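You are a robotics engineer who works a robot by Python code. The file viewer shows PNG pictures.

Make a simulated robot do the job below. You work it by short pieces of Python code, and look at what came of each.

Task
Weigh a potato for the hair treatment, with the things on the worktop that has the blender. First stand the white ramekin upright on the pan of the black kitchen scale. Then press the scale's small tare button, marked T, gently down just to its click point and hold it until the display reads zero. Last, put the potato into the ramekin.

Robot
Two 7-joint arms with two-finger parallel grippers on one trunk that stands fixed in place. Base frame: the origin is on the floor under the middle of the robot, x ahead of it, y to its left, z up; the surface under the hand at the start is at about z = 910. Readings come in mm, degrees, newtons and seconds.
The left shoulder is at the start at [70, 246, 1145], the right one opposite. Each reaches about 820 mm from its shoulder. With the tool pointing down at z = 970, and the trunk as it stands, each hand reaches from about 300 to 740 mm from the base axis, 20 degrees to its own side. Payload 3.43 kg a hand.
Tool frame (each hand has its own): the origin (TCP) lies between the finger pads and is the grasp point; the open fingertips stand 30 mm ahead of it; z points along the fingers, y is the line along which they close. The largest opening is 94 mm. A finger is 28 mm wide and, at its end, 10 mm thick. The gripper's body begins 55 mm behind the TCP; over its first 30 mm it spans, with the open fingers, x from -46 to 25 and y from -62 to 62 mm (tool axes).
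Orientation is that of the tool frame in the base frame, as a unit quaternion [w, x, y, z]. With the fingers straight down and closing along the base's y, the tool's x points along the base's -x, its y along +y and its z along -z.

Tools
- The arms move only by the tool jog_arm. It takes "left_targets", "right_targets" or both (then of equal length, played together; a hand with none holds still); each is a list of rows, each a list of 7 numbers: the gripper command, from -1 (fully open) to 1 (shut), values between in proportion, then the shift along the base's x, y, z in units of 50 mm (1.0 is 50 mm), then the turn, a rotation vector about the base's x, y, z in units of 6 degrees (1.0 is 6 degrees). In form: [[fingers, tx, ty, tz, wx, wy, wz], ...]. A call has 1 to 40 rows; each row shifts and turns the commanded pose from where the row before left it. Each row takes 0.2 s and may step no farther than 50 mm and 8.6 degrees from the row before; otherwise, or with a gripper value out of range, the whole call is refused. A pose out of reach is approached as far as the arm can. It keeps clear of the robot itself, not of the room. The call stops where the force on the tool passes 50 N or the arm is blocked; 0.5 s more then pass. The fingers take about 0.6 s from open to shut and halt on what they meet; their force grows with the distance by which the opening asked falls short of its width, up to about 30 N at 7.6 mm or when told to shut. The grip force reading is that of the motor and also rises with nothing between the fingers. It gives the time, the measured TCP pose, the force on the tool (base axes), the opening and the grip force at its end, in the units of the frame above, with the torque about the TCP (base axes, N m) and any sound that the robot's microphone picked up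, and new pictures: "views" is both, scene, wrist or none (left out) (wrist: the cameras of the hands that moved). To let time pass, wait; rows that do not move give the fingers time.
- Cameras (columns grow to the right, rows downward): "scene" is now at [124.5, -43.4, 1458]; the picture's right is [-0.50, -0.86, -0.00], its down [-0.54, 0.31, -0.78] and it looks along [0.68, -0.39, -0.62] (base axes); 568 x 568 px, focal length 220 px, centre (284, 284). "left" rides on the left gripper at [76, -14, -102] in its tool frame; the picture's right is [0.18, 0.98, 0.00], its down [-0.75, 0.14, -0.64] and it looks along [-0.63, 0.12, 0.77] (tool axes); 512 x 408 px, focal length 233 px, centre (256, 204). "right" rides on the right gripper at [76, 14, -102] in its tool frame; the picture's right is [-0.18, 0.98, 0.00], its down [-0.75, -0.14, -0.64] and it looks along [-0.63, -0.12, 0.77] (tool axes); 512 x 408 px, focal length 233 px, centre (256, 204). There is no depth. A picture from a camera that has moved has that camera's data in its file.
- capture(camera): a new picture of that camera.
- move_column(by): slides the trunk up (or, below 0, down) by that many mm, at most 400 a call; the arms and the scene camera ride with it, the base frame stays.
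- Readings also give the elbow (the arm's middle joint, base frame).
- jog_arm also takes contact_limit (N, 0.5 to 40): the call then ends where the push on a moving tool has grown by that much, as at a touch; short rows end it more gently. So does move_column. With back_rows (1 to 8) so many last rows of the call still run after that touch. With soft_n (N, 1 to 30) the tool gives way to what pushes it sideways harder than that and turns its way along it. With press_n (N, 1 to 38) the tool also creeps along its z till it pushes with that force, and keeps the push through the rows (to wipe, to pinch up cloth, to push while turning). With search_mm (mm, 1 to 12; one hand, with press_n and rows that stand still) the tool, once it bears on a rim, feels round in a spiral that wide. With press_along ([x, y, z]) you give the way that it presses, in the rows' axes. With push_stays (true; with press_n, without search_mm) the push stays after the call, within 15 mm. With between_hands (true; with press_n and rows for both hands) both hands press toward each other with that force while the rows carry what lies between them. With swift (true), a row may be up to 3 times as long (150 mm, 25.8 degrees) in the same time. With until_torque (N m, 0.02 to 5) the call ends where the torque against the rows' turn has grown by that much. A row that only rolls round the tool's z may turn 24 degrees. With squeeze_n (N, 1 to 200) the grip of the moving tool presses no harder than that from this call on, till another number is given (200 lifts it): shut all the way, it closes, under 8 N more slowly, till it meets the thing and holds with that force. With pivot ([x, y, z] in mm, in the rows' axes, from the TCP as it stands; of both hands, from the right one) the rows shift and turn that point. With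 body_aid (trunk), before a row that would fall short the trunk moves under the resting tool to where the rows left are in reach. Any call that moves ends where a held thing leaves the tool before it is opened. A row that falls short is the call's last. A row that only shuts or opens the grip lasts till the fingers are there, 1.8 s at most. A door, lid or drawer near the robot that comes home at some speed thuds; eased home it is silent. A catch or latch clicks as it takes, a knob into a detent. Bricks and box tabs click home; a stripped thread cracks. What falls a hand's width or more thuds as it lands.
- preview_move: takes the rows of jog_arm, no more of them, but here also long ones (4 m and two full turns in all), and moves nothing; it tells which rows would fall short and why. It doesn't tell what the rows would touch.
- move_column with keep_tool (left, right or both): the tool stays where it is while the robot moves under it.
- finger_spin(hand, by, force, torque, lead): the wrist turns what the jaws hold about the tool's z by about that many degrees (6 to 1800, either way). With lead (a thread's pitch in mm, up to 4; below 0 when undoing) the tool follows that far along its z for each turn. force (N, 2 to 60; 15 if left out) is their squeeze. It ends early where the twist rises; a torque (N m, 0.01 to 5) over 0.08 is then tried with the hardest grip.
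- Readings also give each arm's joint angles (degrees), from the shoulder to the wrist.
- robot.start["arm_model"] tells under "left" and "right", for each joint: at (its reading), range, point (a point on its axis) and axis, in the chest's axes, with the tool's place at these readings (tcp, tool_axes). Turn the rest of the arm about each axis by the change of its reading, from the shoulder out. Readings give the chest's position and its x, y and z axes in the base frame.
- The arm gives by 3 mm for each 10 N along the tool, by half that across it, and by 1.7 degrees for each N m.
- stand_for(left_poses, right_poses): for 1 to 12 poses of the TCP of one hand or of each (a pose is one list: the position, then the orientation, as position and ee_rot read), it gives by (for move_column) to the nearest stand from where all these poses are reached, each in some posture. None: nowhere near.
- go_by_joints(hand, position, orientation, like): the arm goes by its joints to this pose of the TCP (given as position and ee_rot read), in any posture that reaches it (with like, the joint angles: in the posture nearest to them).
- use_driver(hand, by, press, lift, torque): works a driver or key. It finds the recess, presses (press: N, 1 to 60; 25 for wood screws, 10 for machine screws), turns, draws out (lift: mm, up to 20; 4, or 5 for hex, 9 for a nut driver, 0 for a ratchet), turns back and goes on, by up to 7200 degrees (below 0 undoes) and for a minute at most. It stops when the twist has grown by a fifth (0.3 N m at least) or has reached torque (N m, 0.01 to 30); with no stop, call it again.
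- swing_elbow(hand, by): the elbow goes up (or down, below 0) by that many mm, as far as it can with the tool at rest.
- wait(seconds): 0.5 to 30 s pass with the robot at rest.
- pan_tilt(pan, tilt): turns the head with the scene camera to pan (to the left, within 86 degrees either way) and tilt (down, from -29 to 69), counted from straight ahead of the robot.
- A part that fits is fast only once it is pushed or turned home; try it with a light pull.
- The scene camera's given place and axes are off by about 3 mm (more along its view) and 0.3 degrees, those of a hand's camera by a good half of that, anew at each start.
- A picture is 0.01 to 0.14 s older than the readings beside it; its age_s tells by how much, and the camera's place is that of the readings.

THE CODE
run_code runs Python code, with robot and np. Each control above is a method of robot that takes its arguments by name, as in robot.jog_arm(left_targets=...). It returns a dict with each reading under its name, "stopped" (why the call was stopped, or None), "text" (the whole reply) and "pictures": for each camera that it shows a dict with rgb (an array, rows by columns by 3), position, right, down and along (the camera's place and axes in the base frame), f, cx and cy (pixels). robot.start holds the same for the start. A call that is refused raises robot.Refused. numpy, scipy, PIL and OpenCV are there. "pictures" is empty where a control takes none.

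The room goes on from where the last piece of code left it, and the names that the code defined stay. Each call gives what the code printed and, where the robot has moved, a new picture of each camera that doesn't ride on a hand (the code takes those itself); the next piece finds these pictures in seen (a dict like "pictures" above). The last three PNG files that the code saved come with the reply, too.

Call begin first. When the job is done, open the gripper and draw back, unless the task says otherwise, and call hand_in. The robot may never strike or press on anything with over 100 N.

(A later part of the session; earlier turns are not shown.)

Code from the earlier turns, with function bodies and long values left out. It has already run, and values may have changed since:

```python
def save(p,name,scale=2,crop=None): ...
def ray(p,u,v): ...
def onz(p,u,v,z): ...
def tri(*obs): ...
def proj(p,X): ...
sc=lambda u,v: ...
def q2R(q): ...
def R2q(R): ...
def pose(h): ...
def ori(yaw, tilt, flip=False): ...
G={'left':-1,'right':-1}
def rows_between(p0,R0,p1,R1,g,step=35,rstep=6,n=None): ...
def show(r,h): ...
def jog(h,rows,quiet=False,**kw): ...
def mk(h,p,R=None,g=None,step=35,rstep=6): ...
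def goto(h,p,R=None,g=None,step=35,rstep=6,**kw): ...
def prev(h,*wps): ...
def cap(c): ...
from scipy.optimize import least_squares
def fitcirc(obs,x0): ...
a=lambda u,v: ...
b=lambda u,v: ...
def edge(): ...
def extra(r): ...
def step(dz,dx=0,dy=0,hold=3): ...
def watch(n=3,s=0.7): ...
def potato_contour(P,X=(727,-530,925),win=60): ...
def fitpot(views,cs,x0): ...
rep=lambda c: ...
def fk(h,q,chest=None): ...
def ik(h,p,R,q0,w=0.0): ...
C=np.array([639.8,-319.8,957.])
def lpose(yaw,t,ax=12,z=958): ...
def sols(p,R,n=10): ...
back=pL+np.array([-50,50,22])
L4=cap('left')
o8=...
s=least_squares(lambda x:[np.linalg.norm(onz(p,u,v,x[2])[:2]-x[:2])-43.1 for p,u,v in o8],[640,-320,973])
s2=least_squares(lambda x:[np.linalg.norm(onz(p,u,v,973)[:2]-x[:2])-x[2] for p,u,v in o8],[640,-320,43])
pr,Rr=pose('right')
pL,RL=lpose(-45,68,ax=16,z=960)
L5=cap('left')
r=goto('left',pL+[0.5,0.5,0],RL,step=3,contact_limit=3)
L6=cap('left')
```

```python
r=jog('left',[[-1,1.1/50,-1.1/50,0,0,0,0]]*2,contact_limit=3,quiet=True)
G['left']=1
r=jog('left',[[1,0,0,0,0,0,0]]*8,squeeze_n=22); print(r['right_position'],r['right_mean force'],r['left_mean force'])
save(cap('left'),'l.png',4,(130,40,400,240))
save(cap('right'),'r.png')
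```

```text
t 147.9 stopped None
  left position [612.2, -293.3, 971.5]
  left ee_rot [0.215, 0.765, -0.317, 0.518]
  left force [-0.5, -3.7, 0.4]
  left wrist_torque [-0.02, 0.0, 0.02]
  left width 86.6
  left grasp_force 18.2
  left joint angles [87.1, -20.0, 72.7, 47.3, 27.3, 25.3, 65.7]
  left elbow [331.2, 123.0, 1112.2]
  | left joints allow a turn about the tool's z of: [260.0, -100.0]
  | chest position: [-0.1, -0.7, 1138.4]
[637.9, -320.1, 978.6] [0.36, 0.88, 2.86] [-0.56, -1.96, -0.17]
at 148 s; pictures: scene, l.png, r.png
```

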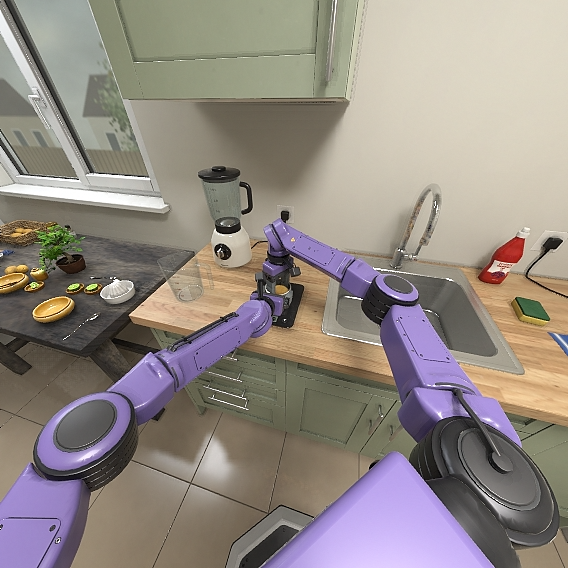

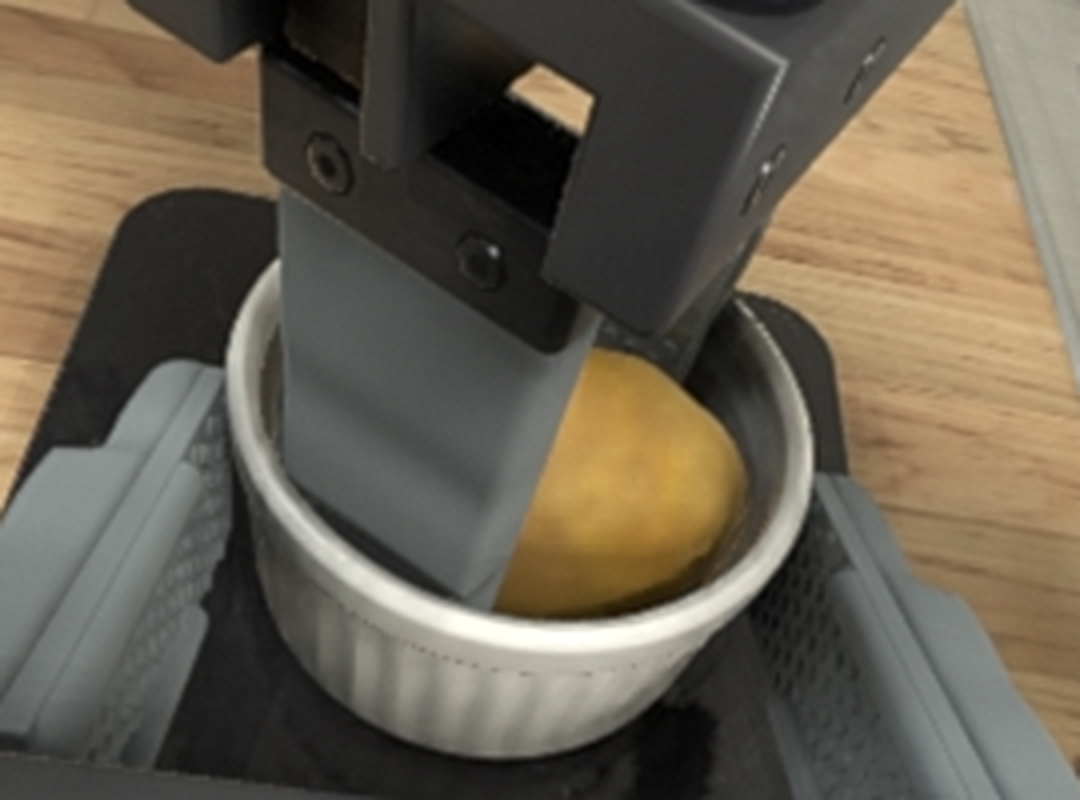

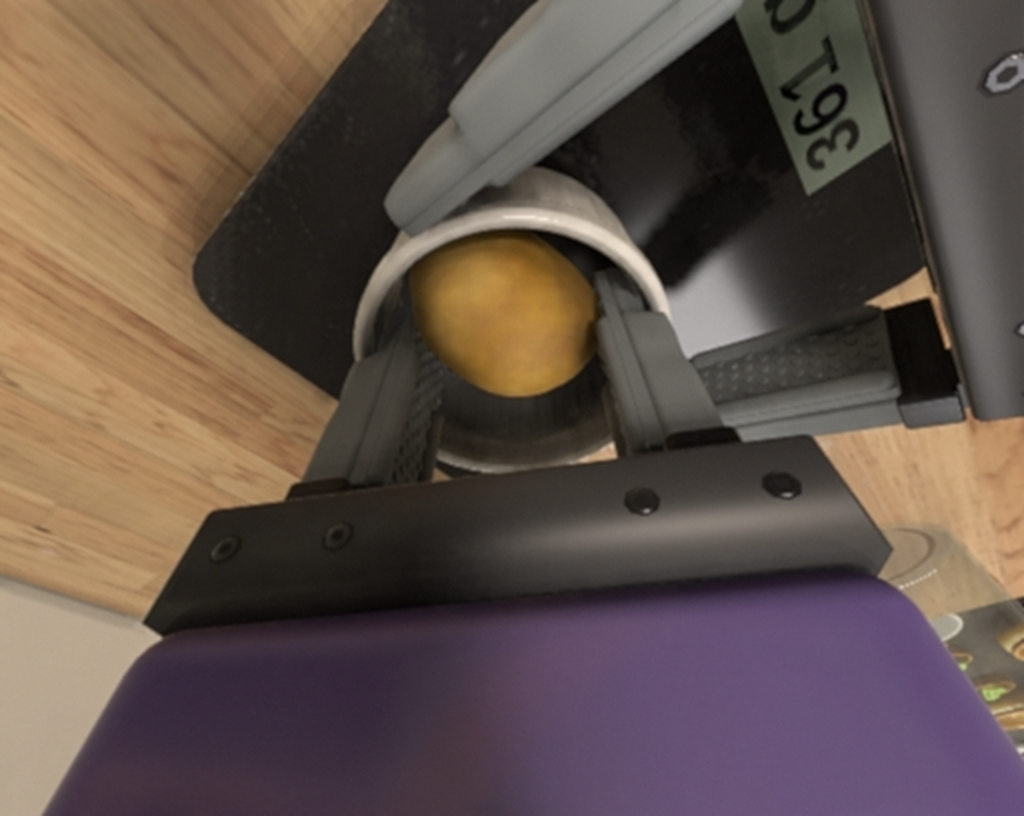

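```python
g=G['right']=1-2*53.6/94
r=jog('right',[[g,0,0,0,0,0,0]]*4,quiet=True)
for i in range(6):
    r=jog('right',[[g,0,0,1.0/50,0,0,0]]*2+[[g,0,0,0,0,0,0]]*2,quiet=True)
    print(r['right_position'],r['right_mean force'],r['right_width'],'| L',r['left_position'],r['left_mean force'],r['left_width'],r['stopped'],[l for l in r['text'].split('\n') if 'heard' in l])
    if r['right_mean force'][2]<-11 or r['stopped']: break
save(cap('left'),'l.png',4,(130,40,400,240))
save(cap('right'),'r.png')
```

```text
[638.5, -320.4, 978.5] [2.7, 0.41, -3.51] 53.4 | L [613.0, -292.6, 970.4] [-2.59, -0.36, 1.33] 86.3 None []
[640.3, -319.7, 980.0] [2.65, 0.0, -5.78] 53.4 | L [613.3, -292.6, 970.9] [-2.72, 0.08, 3.1] 86.3 None []
[639.9, -320.0, 981.8] [2.63, -0.16, -8.7] 53.5 | L [612.6, -292.0, 973.2] [-2.94, -0.15, 6.06] 86.3 None []
[642.0, -320.5, 982.0] [2.78, -0.53, -10.06] 53.5 | L [612.3, -292.1, 973.2] [-2.63, 0.59, 7.82] 86.1 None []
[640.2, -319.9, 984.6] [4.1, -1.48, -11.71] 53.5 | L [613.1, -292.2, 974.2] [-3.85, 1.8, 9.09] 85.8 None []
at 160 s; pictures: scene, l.png, r.png
```

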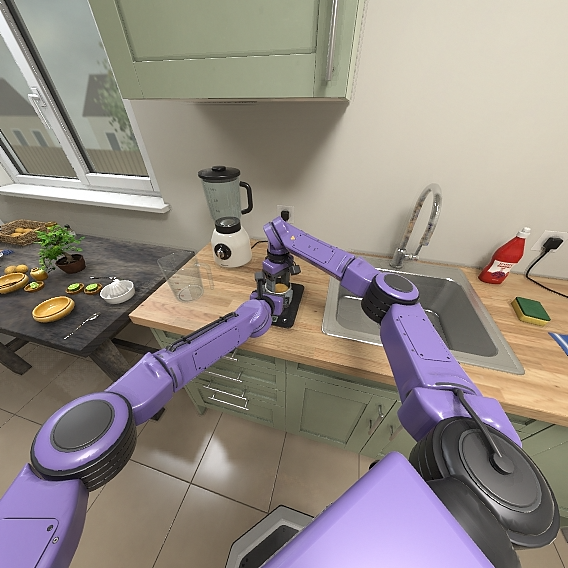

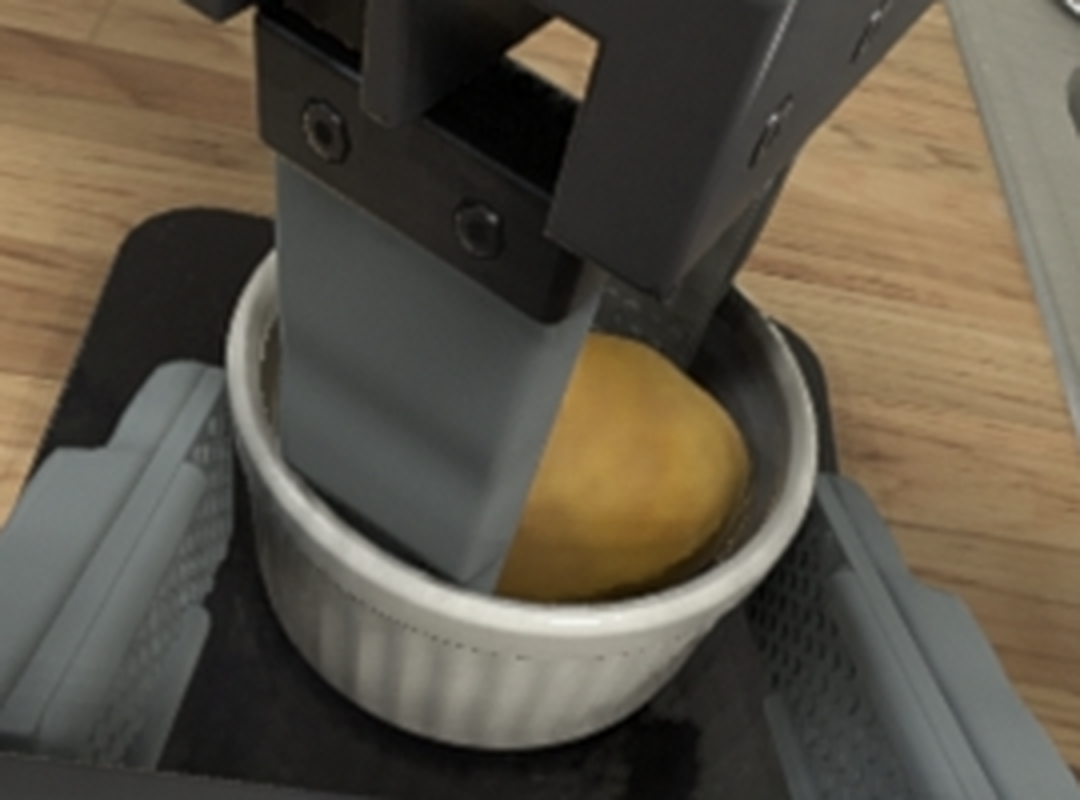

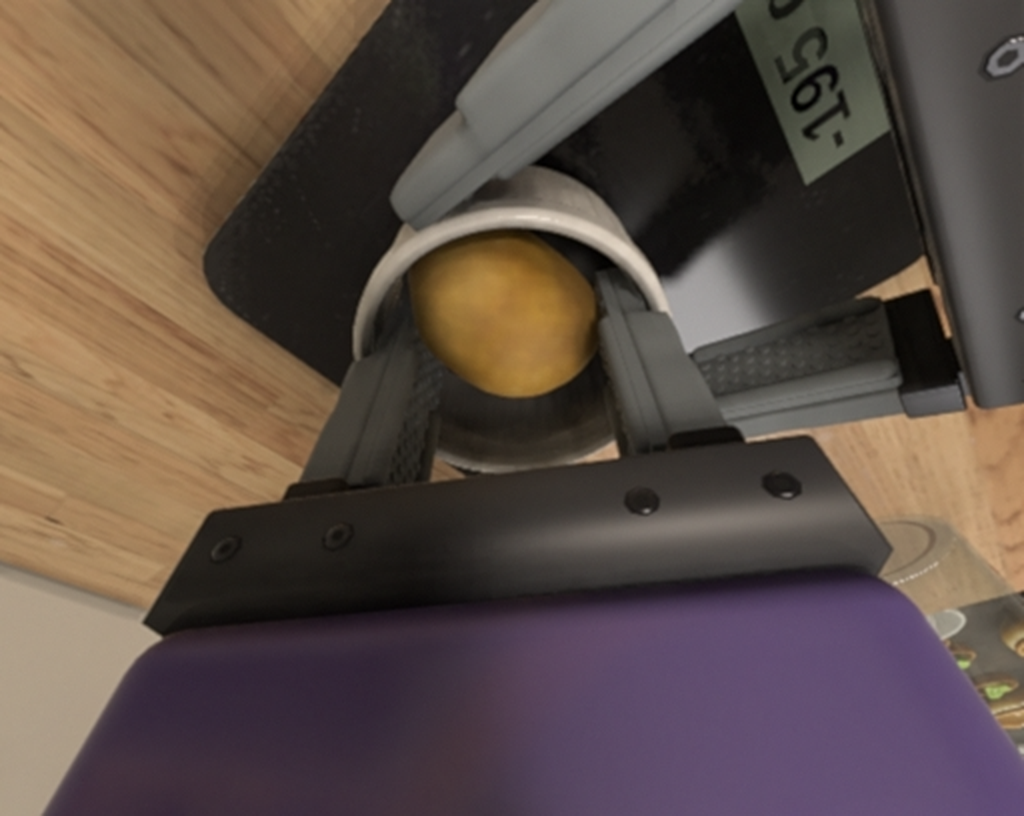

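```python
def st(r): print(r['time'],'R',r['right_position'],r.get('right_mean force'),r['right_width'],r['right_grasp_force'],'| L',r['left_position'],r.get('left_mean force'),r['left_width'],r['left_grasp_force'],r['stopped'],[l for l in r['text'].split('\n') if 'heard' in l])
g=G['right']
r=jog('right',[[g,0,0,-1.0/50,0,0,0]]*7+[[g,0,0,0,0,0,0]]*3,quiet=True); st(r)
r=jog('left',[[1,0,0,0,0,0,0]]*4,squeeze_n=200,quiet=True); st(r)
G['right']=1
r=jog('right',[[1,0,0,0,0,0,0]]*5,quiet=True); st(r)
save(cap('left'),'l.png',4,(130,40,400,240))
save(cap('right'),'r.png')
```

```text
163.4 R [639.5, -320.1, 980.9] [4.14, -1.91, -3.65] 53.5 0.1 | L [613.0, -292.2, 969.7] [-3.96, 2.01, 1.21] 85.8 15.7 None []
165.5 R [639.2, -319.9, 980.6] [3.63, -1.74, -3.89] 53.2 0.1 | L [612.8, -292.0, 969.4] [-3.6, 1.65, 1.2] 85.8 29.0 None []
166.9 R [639.4, -320.0, 980.6] [3.13, -1.74, 0.09] 52.2 27.3 | L [613.2, -291.9, 969.3] [-3.07, 1.41, 0.59] 85.8 29.6 None []
at 167 s; pictures: scene, l.png, r.png
```

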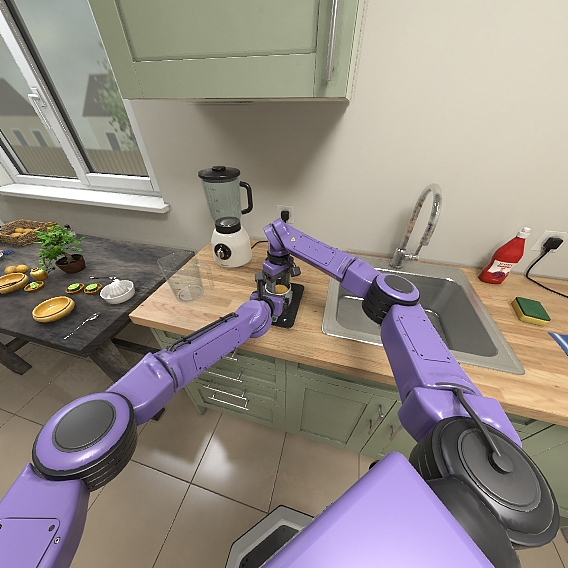

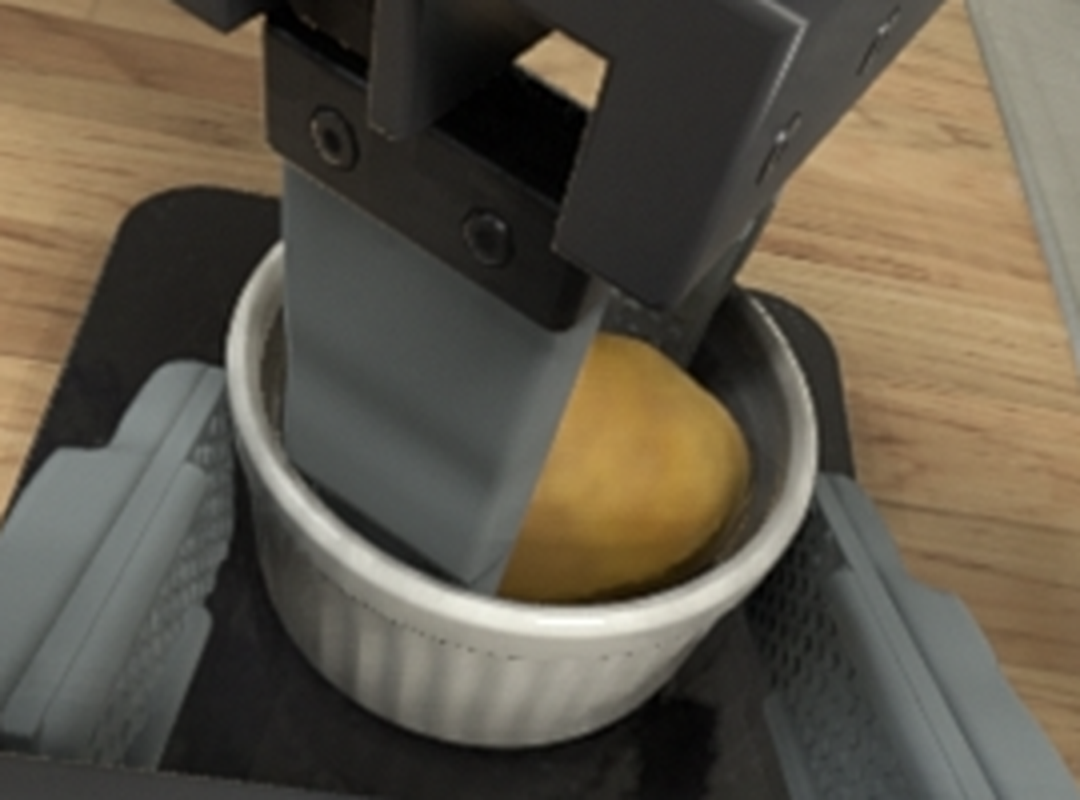

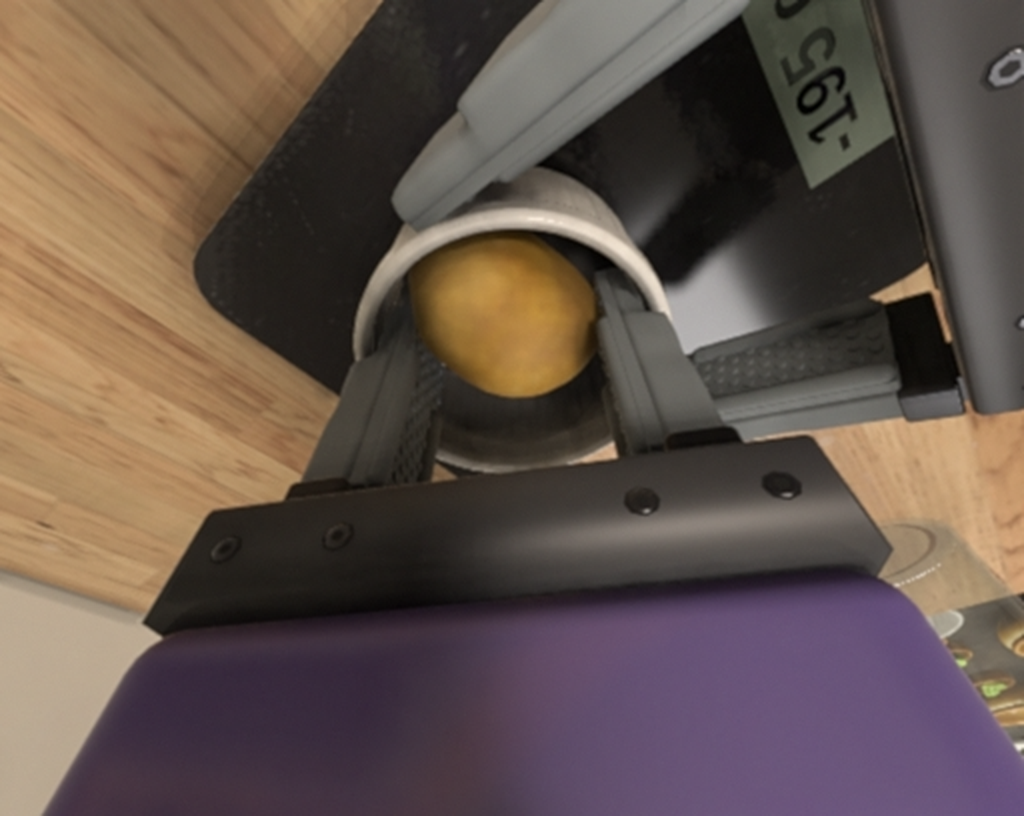

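```python
r=jog('left',[[1,-0.5/50,0.3/50,-1.0/50,0,0,0]]*2+[[1,0,0,0,0,0,0]]*3,quiet=True); st(r)
for i in range(5):
    r=jog('right',[[1,0,0,1.0/50,0,0,0]]*2+[[1,0,0,0,0,0,0]]*3,quiet=True); st(r)
    if r['right_mean force'][2]<-12 or r['stopped'] or r['left_width']<85: break
save(cap('left'),'l.png',4,(130,40,400,240))
save(cap('right'),'r.png')
```

```text
168.0 R [639.8, -319.4, 977.9] [1.09, 0.49, -0.29] 52.2 27.6 | L [612.4, -289.9, 969.1] [-0.13, -0.82, 3.21] 85.8 29.3 None []
169.1 R [639.2, -320.1, 979.9] [1.4, -0.78, -3.94] 52.2 28.1 | L [611.9, -290.7, 969.5] [-1.9, 0.41, 5.89] 85.7 29.3 None []
170.2 R [639.1, -319.1, 981.5] [0.67, 0.59, -6.28] 52.2 27.1 | L [613.2, -292.1, 969.3] [-0.42, -0.03, 8.07] 85.7 29.3 None []
171.3 R [639.3, -318.7, 981.7] [3.2, -1.73, -13.53] 52.2 28.0 | L [612.6, -291.6, 971.6] [-3.48, 1.51, 10.39] 85.7 29.4 None []
at 171 s; pictures: scene, l.png, r.png
```

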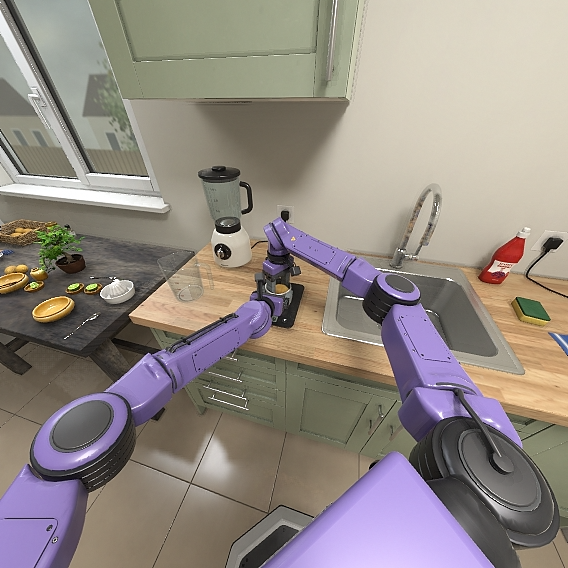

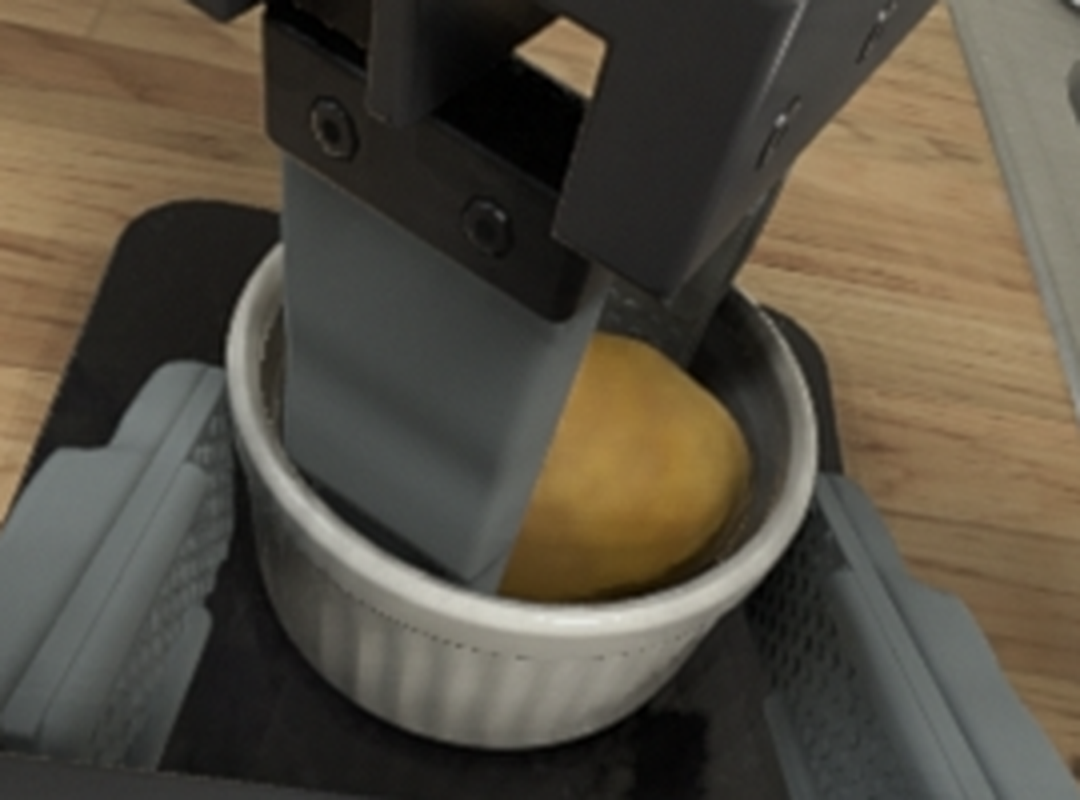

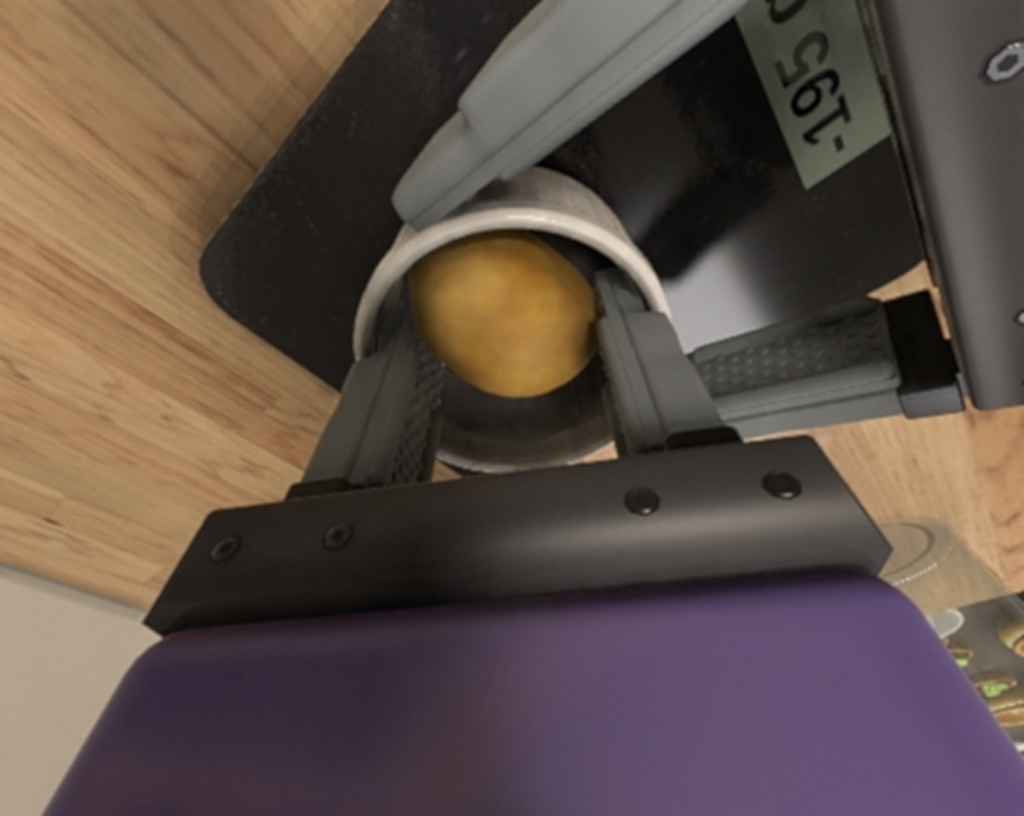

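```python
def yawof(h): R=pose(h)[1]; y=R.apply([0,1,0]); return round(float(np.degrees(np.arctan2(y[1],y[0]))),1)
r=jog('left',[[1,0,0,-1.0/50,0,0,0]]*1+[[1,0,0,0,0,0,0]]*3,quiet=True); st(r)
for i in range(5):
    r=jog('right',[[1,0,0,0,0,0,0.5/6]]*2+[[1,0,0,0,0,0,0]]*3,quiet=True); st(r); print('   ',yawof('right'),yawof('left'),r['right_wrist_torque'],r['left_wrist_torque'])
    if abs(r['right_wrist_torque'][2])>0.9 or r['stopped'] or r['left_width']<85 or r['left_mean force'][2]<5: break
save(cap('left'),'l.png',4,(130,40,400,240))
save(cap('right'),'r.png')
```

```text
172.2 R [639.2, -318.6, 981.3] [4.01, -1.63, -14.42] 52.2 27.6 | L [612.1, -292.4, 972.1] [-4.05, 1.33, 11.71] 85.7 29.2 None []
173.3 R [638.9, -319.9, 982.7] [2.7, -1.53, -13.44] 52.2 27.5 | L [612.5, -290.1, 971.5] [-2.8, 1.34, 10.73] 85.7 28.8 None []
    105.9 -135.3 [-0.09, -0.08, -0.17] [-0.3, -0.25, 0.11]
174.7 R [640.4, -320.1, 983.3] [3.3, -0.88, -13.0] 52.2 27.9 | L [612.4, -290.2, 971.4] [-3.11, 1.24, 10.49] 85.6 28.5 None []
    106.8 -135.1 [-0.06, -0.11, -0.22] [-0.26, -0.22, 0.11]
175.7 R [640.6, -320.2, 983.3] [2.84, -0.25, -11.55] 52.2 26.9 | L [611.9, -291.6, 970.7] [-2.53, -0.16, 8.84] 85.6 28.7 None []
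    107.7 -134.9 [-0.02, -0.1, -0.25] [-0.24, -0.18, 0.21]
177.0 R [640.4, -320.0, 983.2] [2.6, -0.67, -10.8] 52.2 27.4 | L [611.8, -291.5, 970.3] [-2.68, 0.61, 8.28] 85.6 28.6 None []
    108.7 -134.8 [-0.08, -0.11, -0.26] [-0.16, -0.16, 0.16]
178.1 R [640.4, -319.9, 983.6] [2.36, -0.3, -9.15] 52.2 27.6 | L [612.5, -290.4, 970.2] [-2.1, -0.39, 6.84] 85.6 28.5 None []
    109.7 -134.9 [-0.07, -0.08, -0.27] [-0.17, -0.2, 0.19]
at 178 s; pictures: scene, l.png, r.png
```

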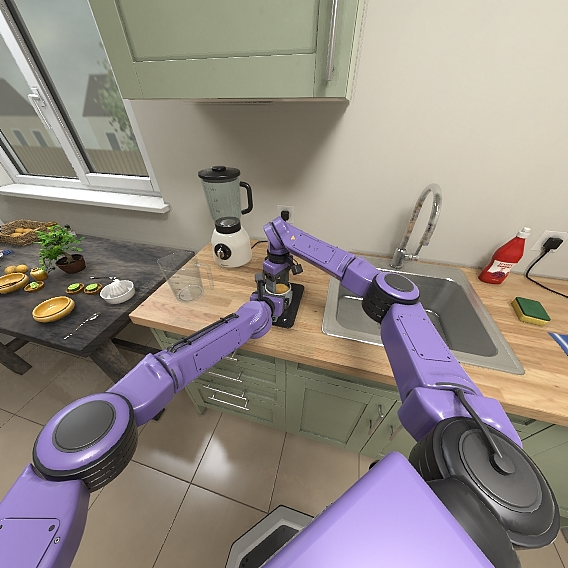

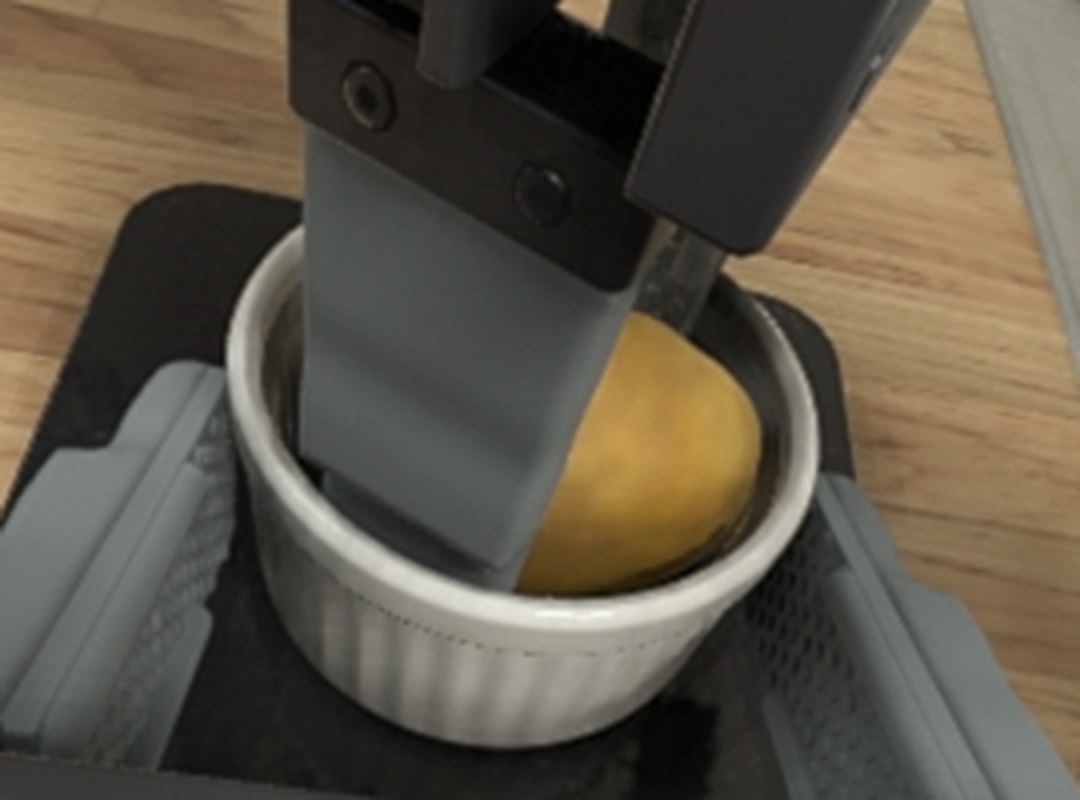

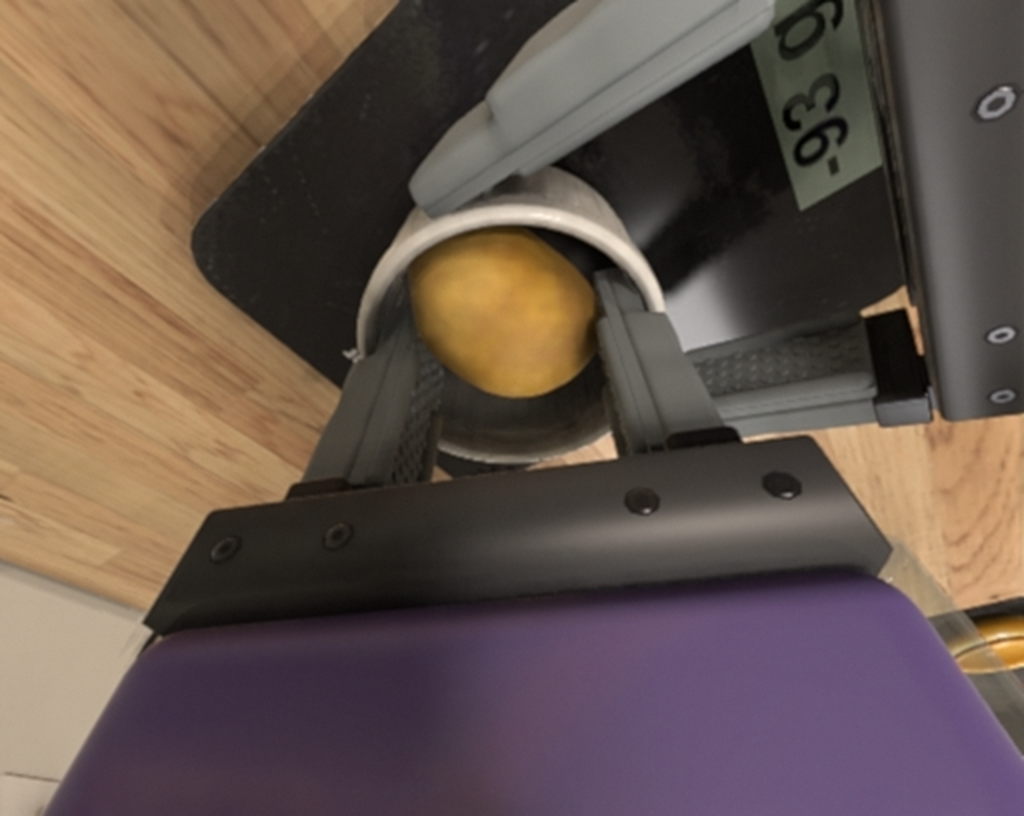

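```python
for i in range(8):
    w=0.6 if i<4 else -0.6
    r=jog('right',[[1,0,0,0.5/50,0,0,w/6]]*2+[[1,0,0,0,0,0,0]]*3,quiet=True); st(r); print('   ',yawof('right'),r['right_wrist_torque'])
    if abs(r['right_wrist_torque'][2])>0.9 or r['stopped'] or r['left_width']<85 or r['right_mean force'][2]<-15: break
save(cap('left'),'l.png',4,(130,40,400,240))
save(cap('right'),'r.png')
```

```text
179.2 R [638.9, -319.0, 985.3] [2.69, 0.24, -8.73] 52.5 27.2 | L [612.6, -290.3, 970.1] [-2.38, 0.18, 7.36] 85.6 28.7 None []
    111.0 [-0.09, -0.12, -0.21]
180.3 R [640.8, -319.6, 986.9] [2.54, -0.38, -7.91] 52.5 27.3 | L [612.5, -290.3, 970.2] [-2.18, 0.55, 7.07] 85.6 28.4 None []
    112.5 [-0.06, -0.08, -0.15]
181.4 R [640.8, -319.8, 987.2] [2.21, -0.04, -7.13] 52.5 27.6 | L [612.4, -290.1, 970.0] [-1.97, 0.83, 6.21] 85.6 28.9 None []
    113.5 [-0.04, -0.13, -0.08]
182.5 R [639.0, -318.1, 989.8] [2.52, -0.82, -6.07] 52.5 27.6 | L [612.3, -289.9, 969.9] [-1.8, 0.86, 5.79] 85.6 28.3 None []
    115.0 [-0.1, -0.12, -0.04]
183.8 R [640.0, -319.4, 990.6] [2.55, -0.15, -4.15] 52.5 27.8 | L [612.0, -289.9, 969.7] [-2.09, 0.52, 4.72] 85.6 28.2 None []
    114.1 [-0.03, -0.05, 0.06]
184.9 R [638.9, -319.4, 992.4] [0.34, -0.52, -1.73] 52.5 27.7 | L [611.1, -291.3, 968.2] [-1.16, 0.82, 4.46] 85.6 29.0 None []
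    112.6 [-0.04, -0.06, -0.02]
186.0 R [639.6, -320.3, 992.8] [0.5, 0.24, -1.48] 52.5 27.7 | L [611.1, -291.3, 968.2] [-1.55, -0.12, 4.32] 85.6 28.2 None []
    111.4 [0.01, -0.06, 0.01]
187.1 R [638.1, -319.1, 994.9] [0.46, 0.06, -1.68] 52.5 27.4 | L [611.1, -291.4, 968.2] [-1.54, -0.17, 4.37] 85.6 28.5 None []
    110.6 [0.03, -0.01, -0.01]
at 187 s; pictures: scene, l.png, r.png
```

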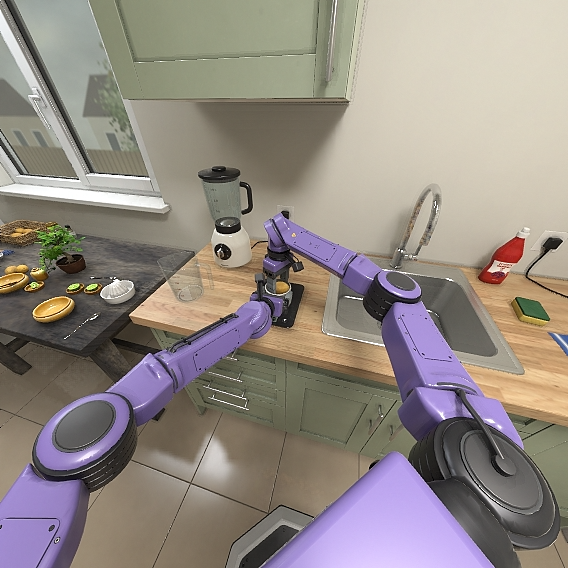

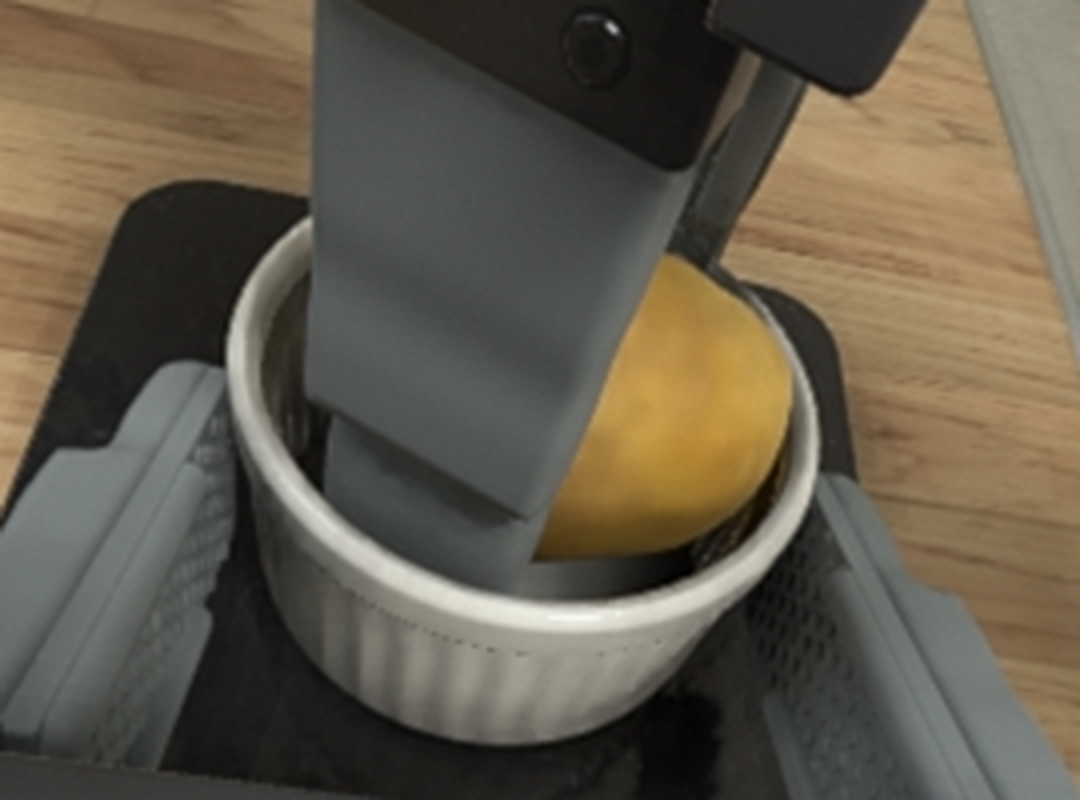

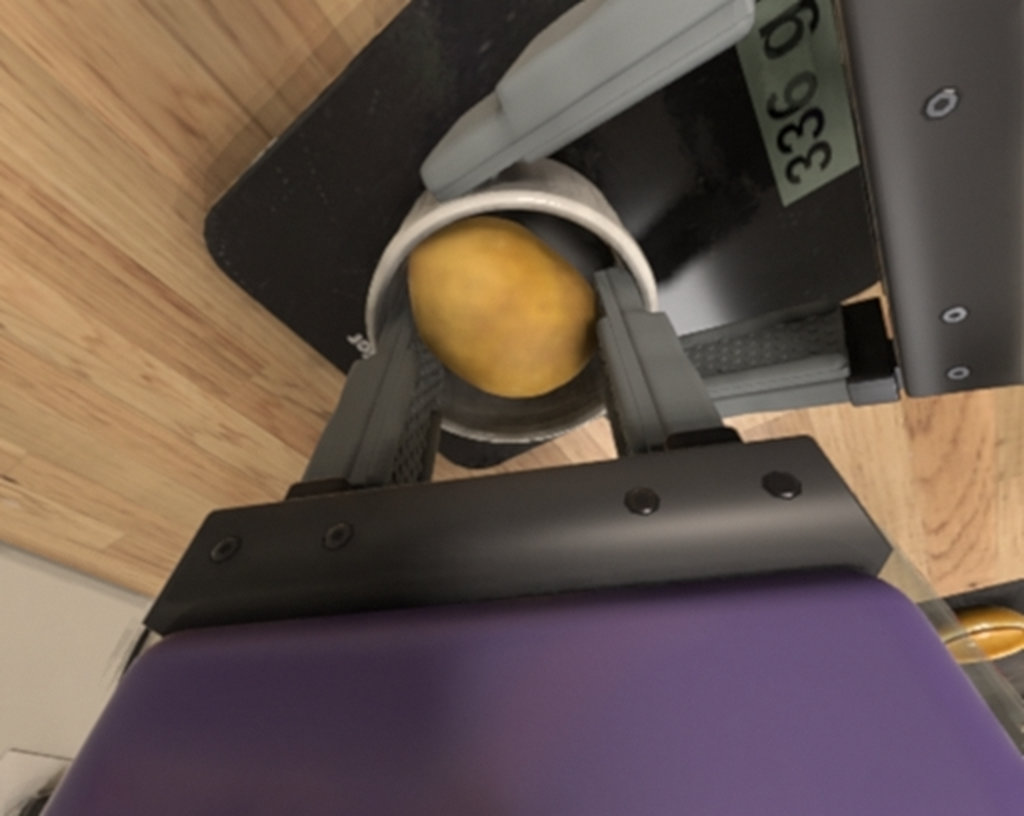

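```python
g=G['right']=1-2*56.5/94
r=jog('right',[[g,0,0,0,0,0,0]]*6,quiet=True); st(r)
save(cap('left'),'l.png',4,(130,40,400,240))
save(cap('right'),'r.png')
```

```text
188.7 R [638.3, -319.1, 995.0] [0.41, -1.22, -0.89] 54.5 0.0 | L [611.1, -291.2, 968.2] [-1.26, 0.64, 3.87] 85.3 28.5 None []
at 189 s; pictures: scene, l.png, r.png
```

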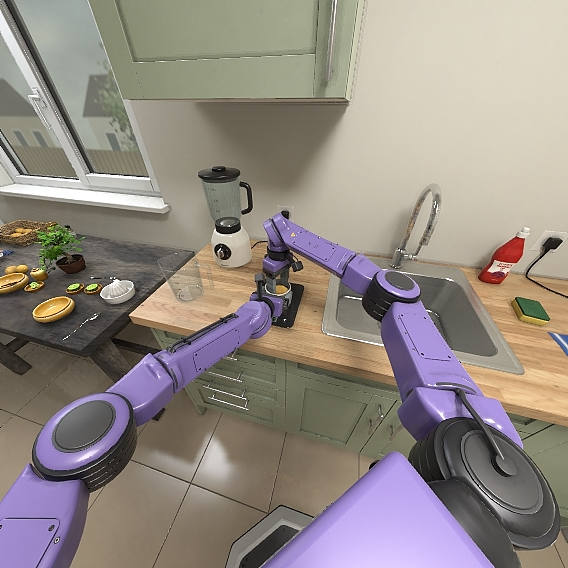

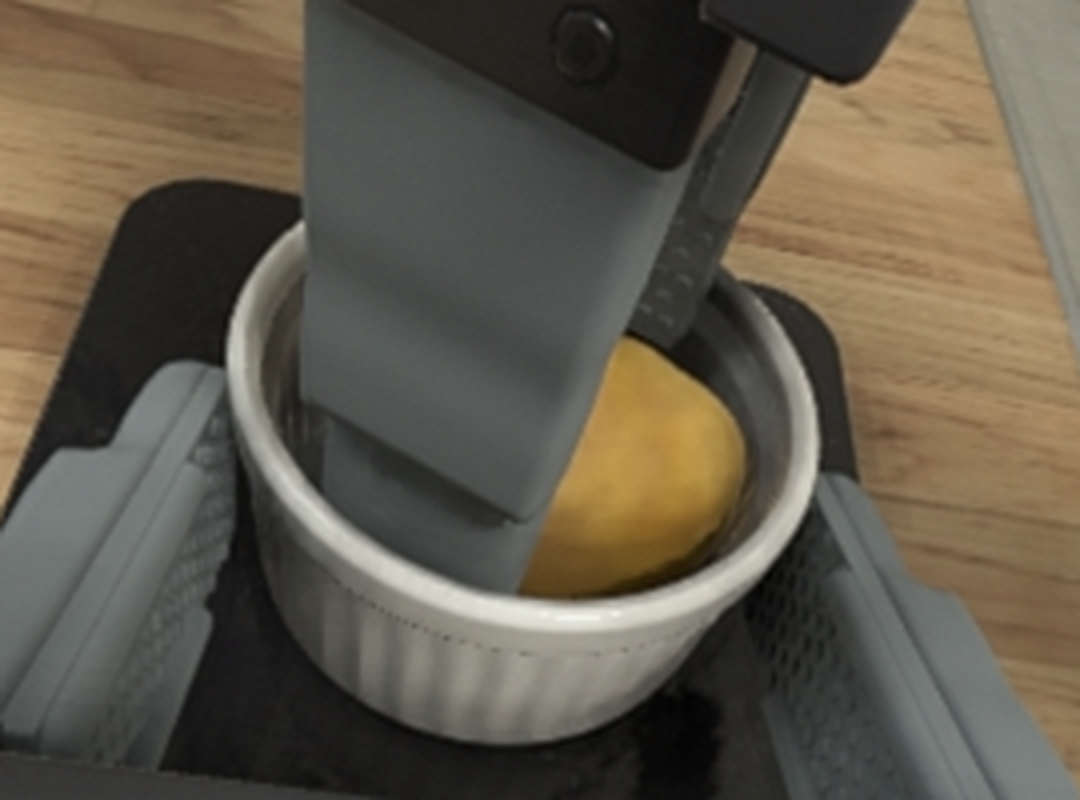

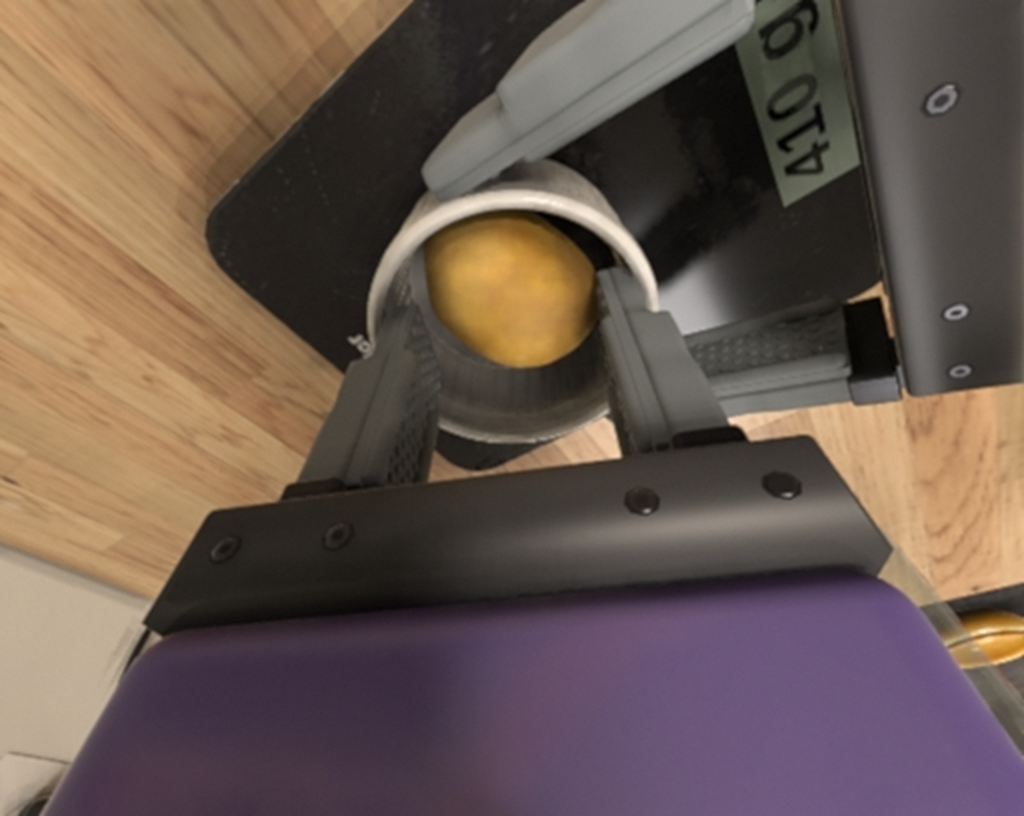

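```python
g=G['right']=1-2*50.0/94
r=jog('right',[[g,0,0,0,0,0,0]]*5,quiet=True); st(r)
if r['right_width']<51.5:
    r=jog('right',[[g,0,0,2/50,0,0,0]]*11+[[g,0,0,0,0,0,0]]*3,quiet=True,contact_limit=5); st(r)
save(cap('left'),'l.png',4,(130,40,400,240))
save(cap('right'),'r.png')
```

```text
190.1 R [638.7, -319.7, 994.4] [0.15, -0.65, -0.01] 49.1 0.0 | L [611.1, -291.2, 968.1] [-0.78, 0.36, 3.9] 85.3 28.5 None []
193.1 R [638.9, -319.7, 1017.6] [0.1, -0.21, -0.21] 49.1 0.0 | L [611.2, -291.2, 968.1] [-0.52, -0.63, 3.57] 85.3 28.5 None []
at 193 s; pictures: scene, l.png, r.png
```

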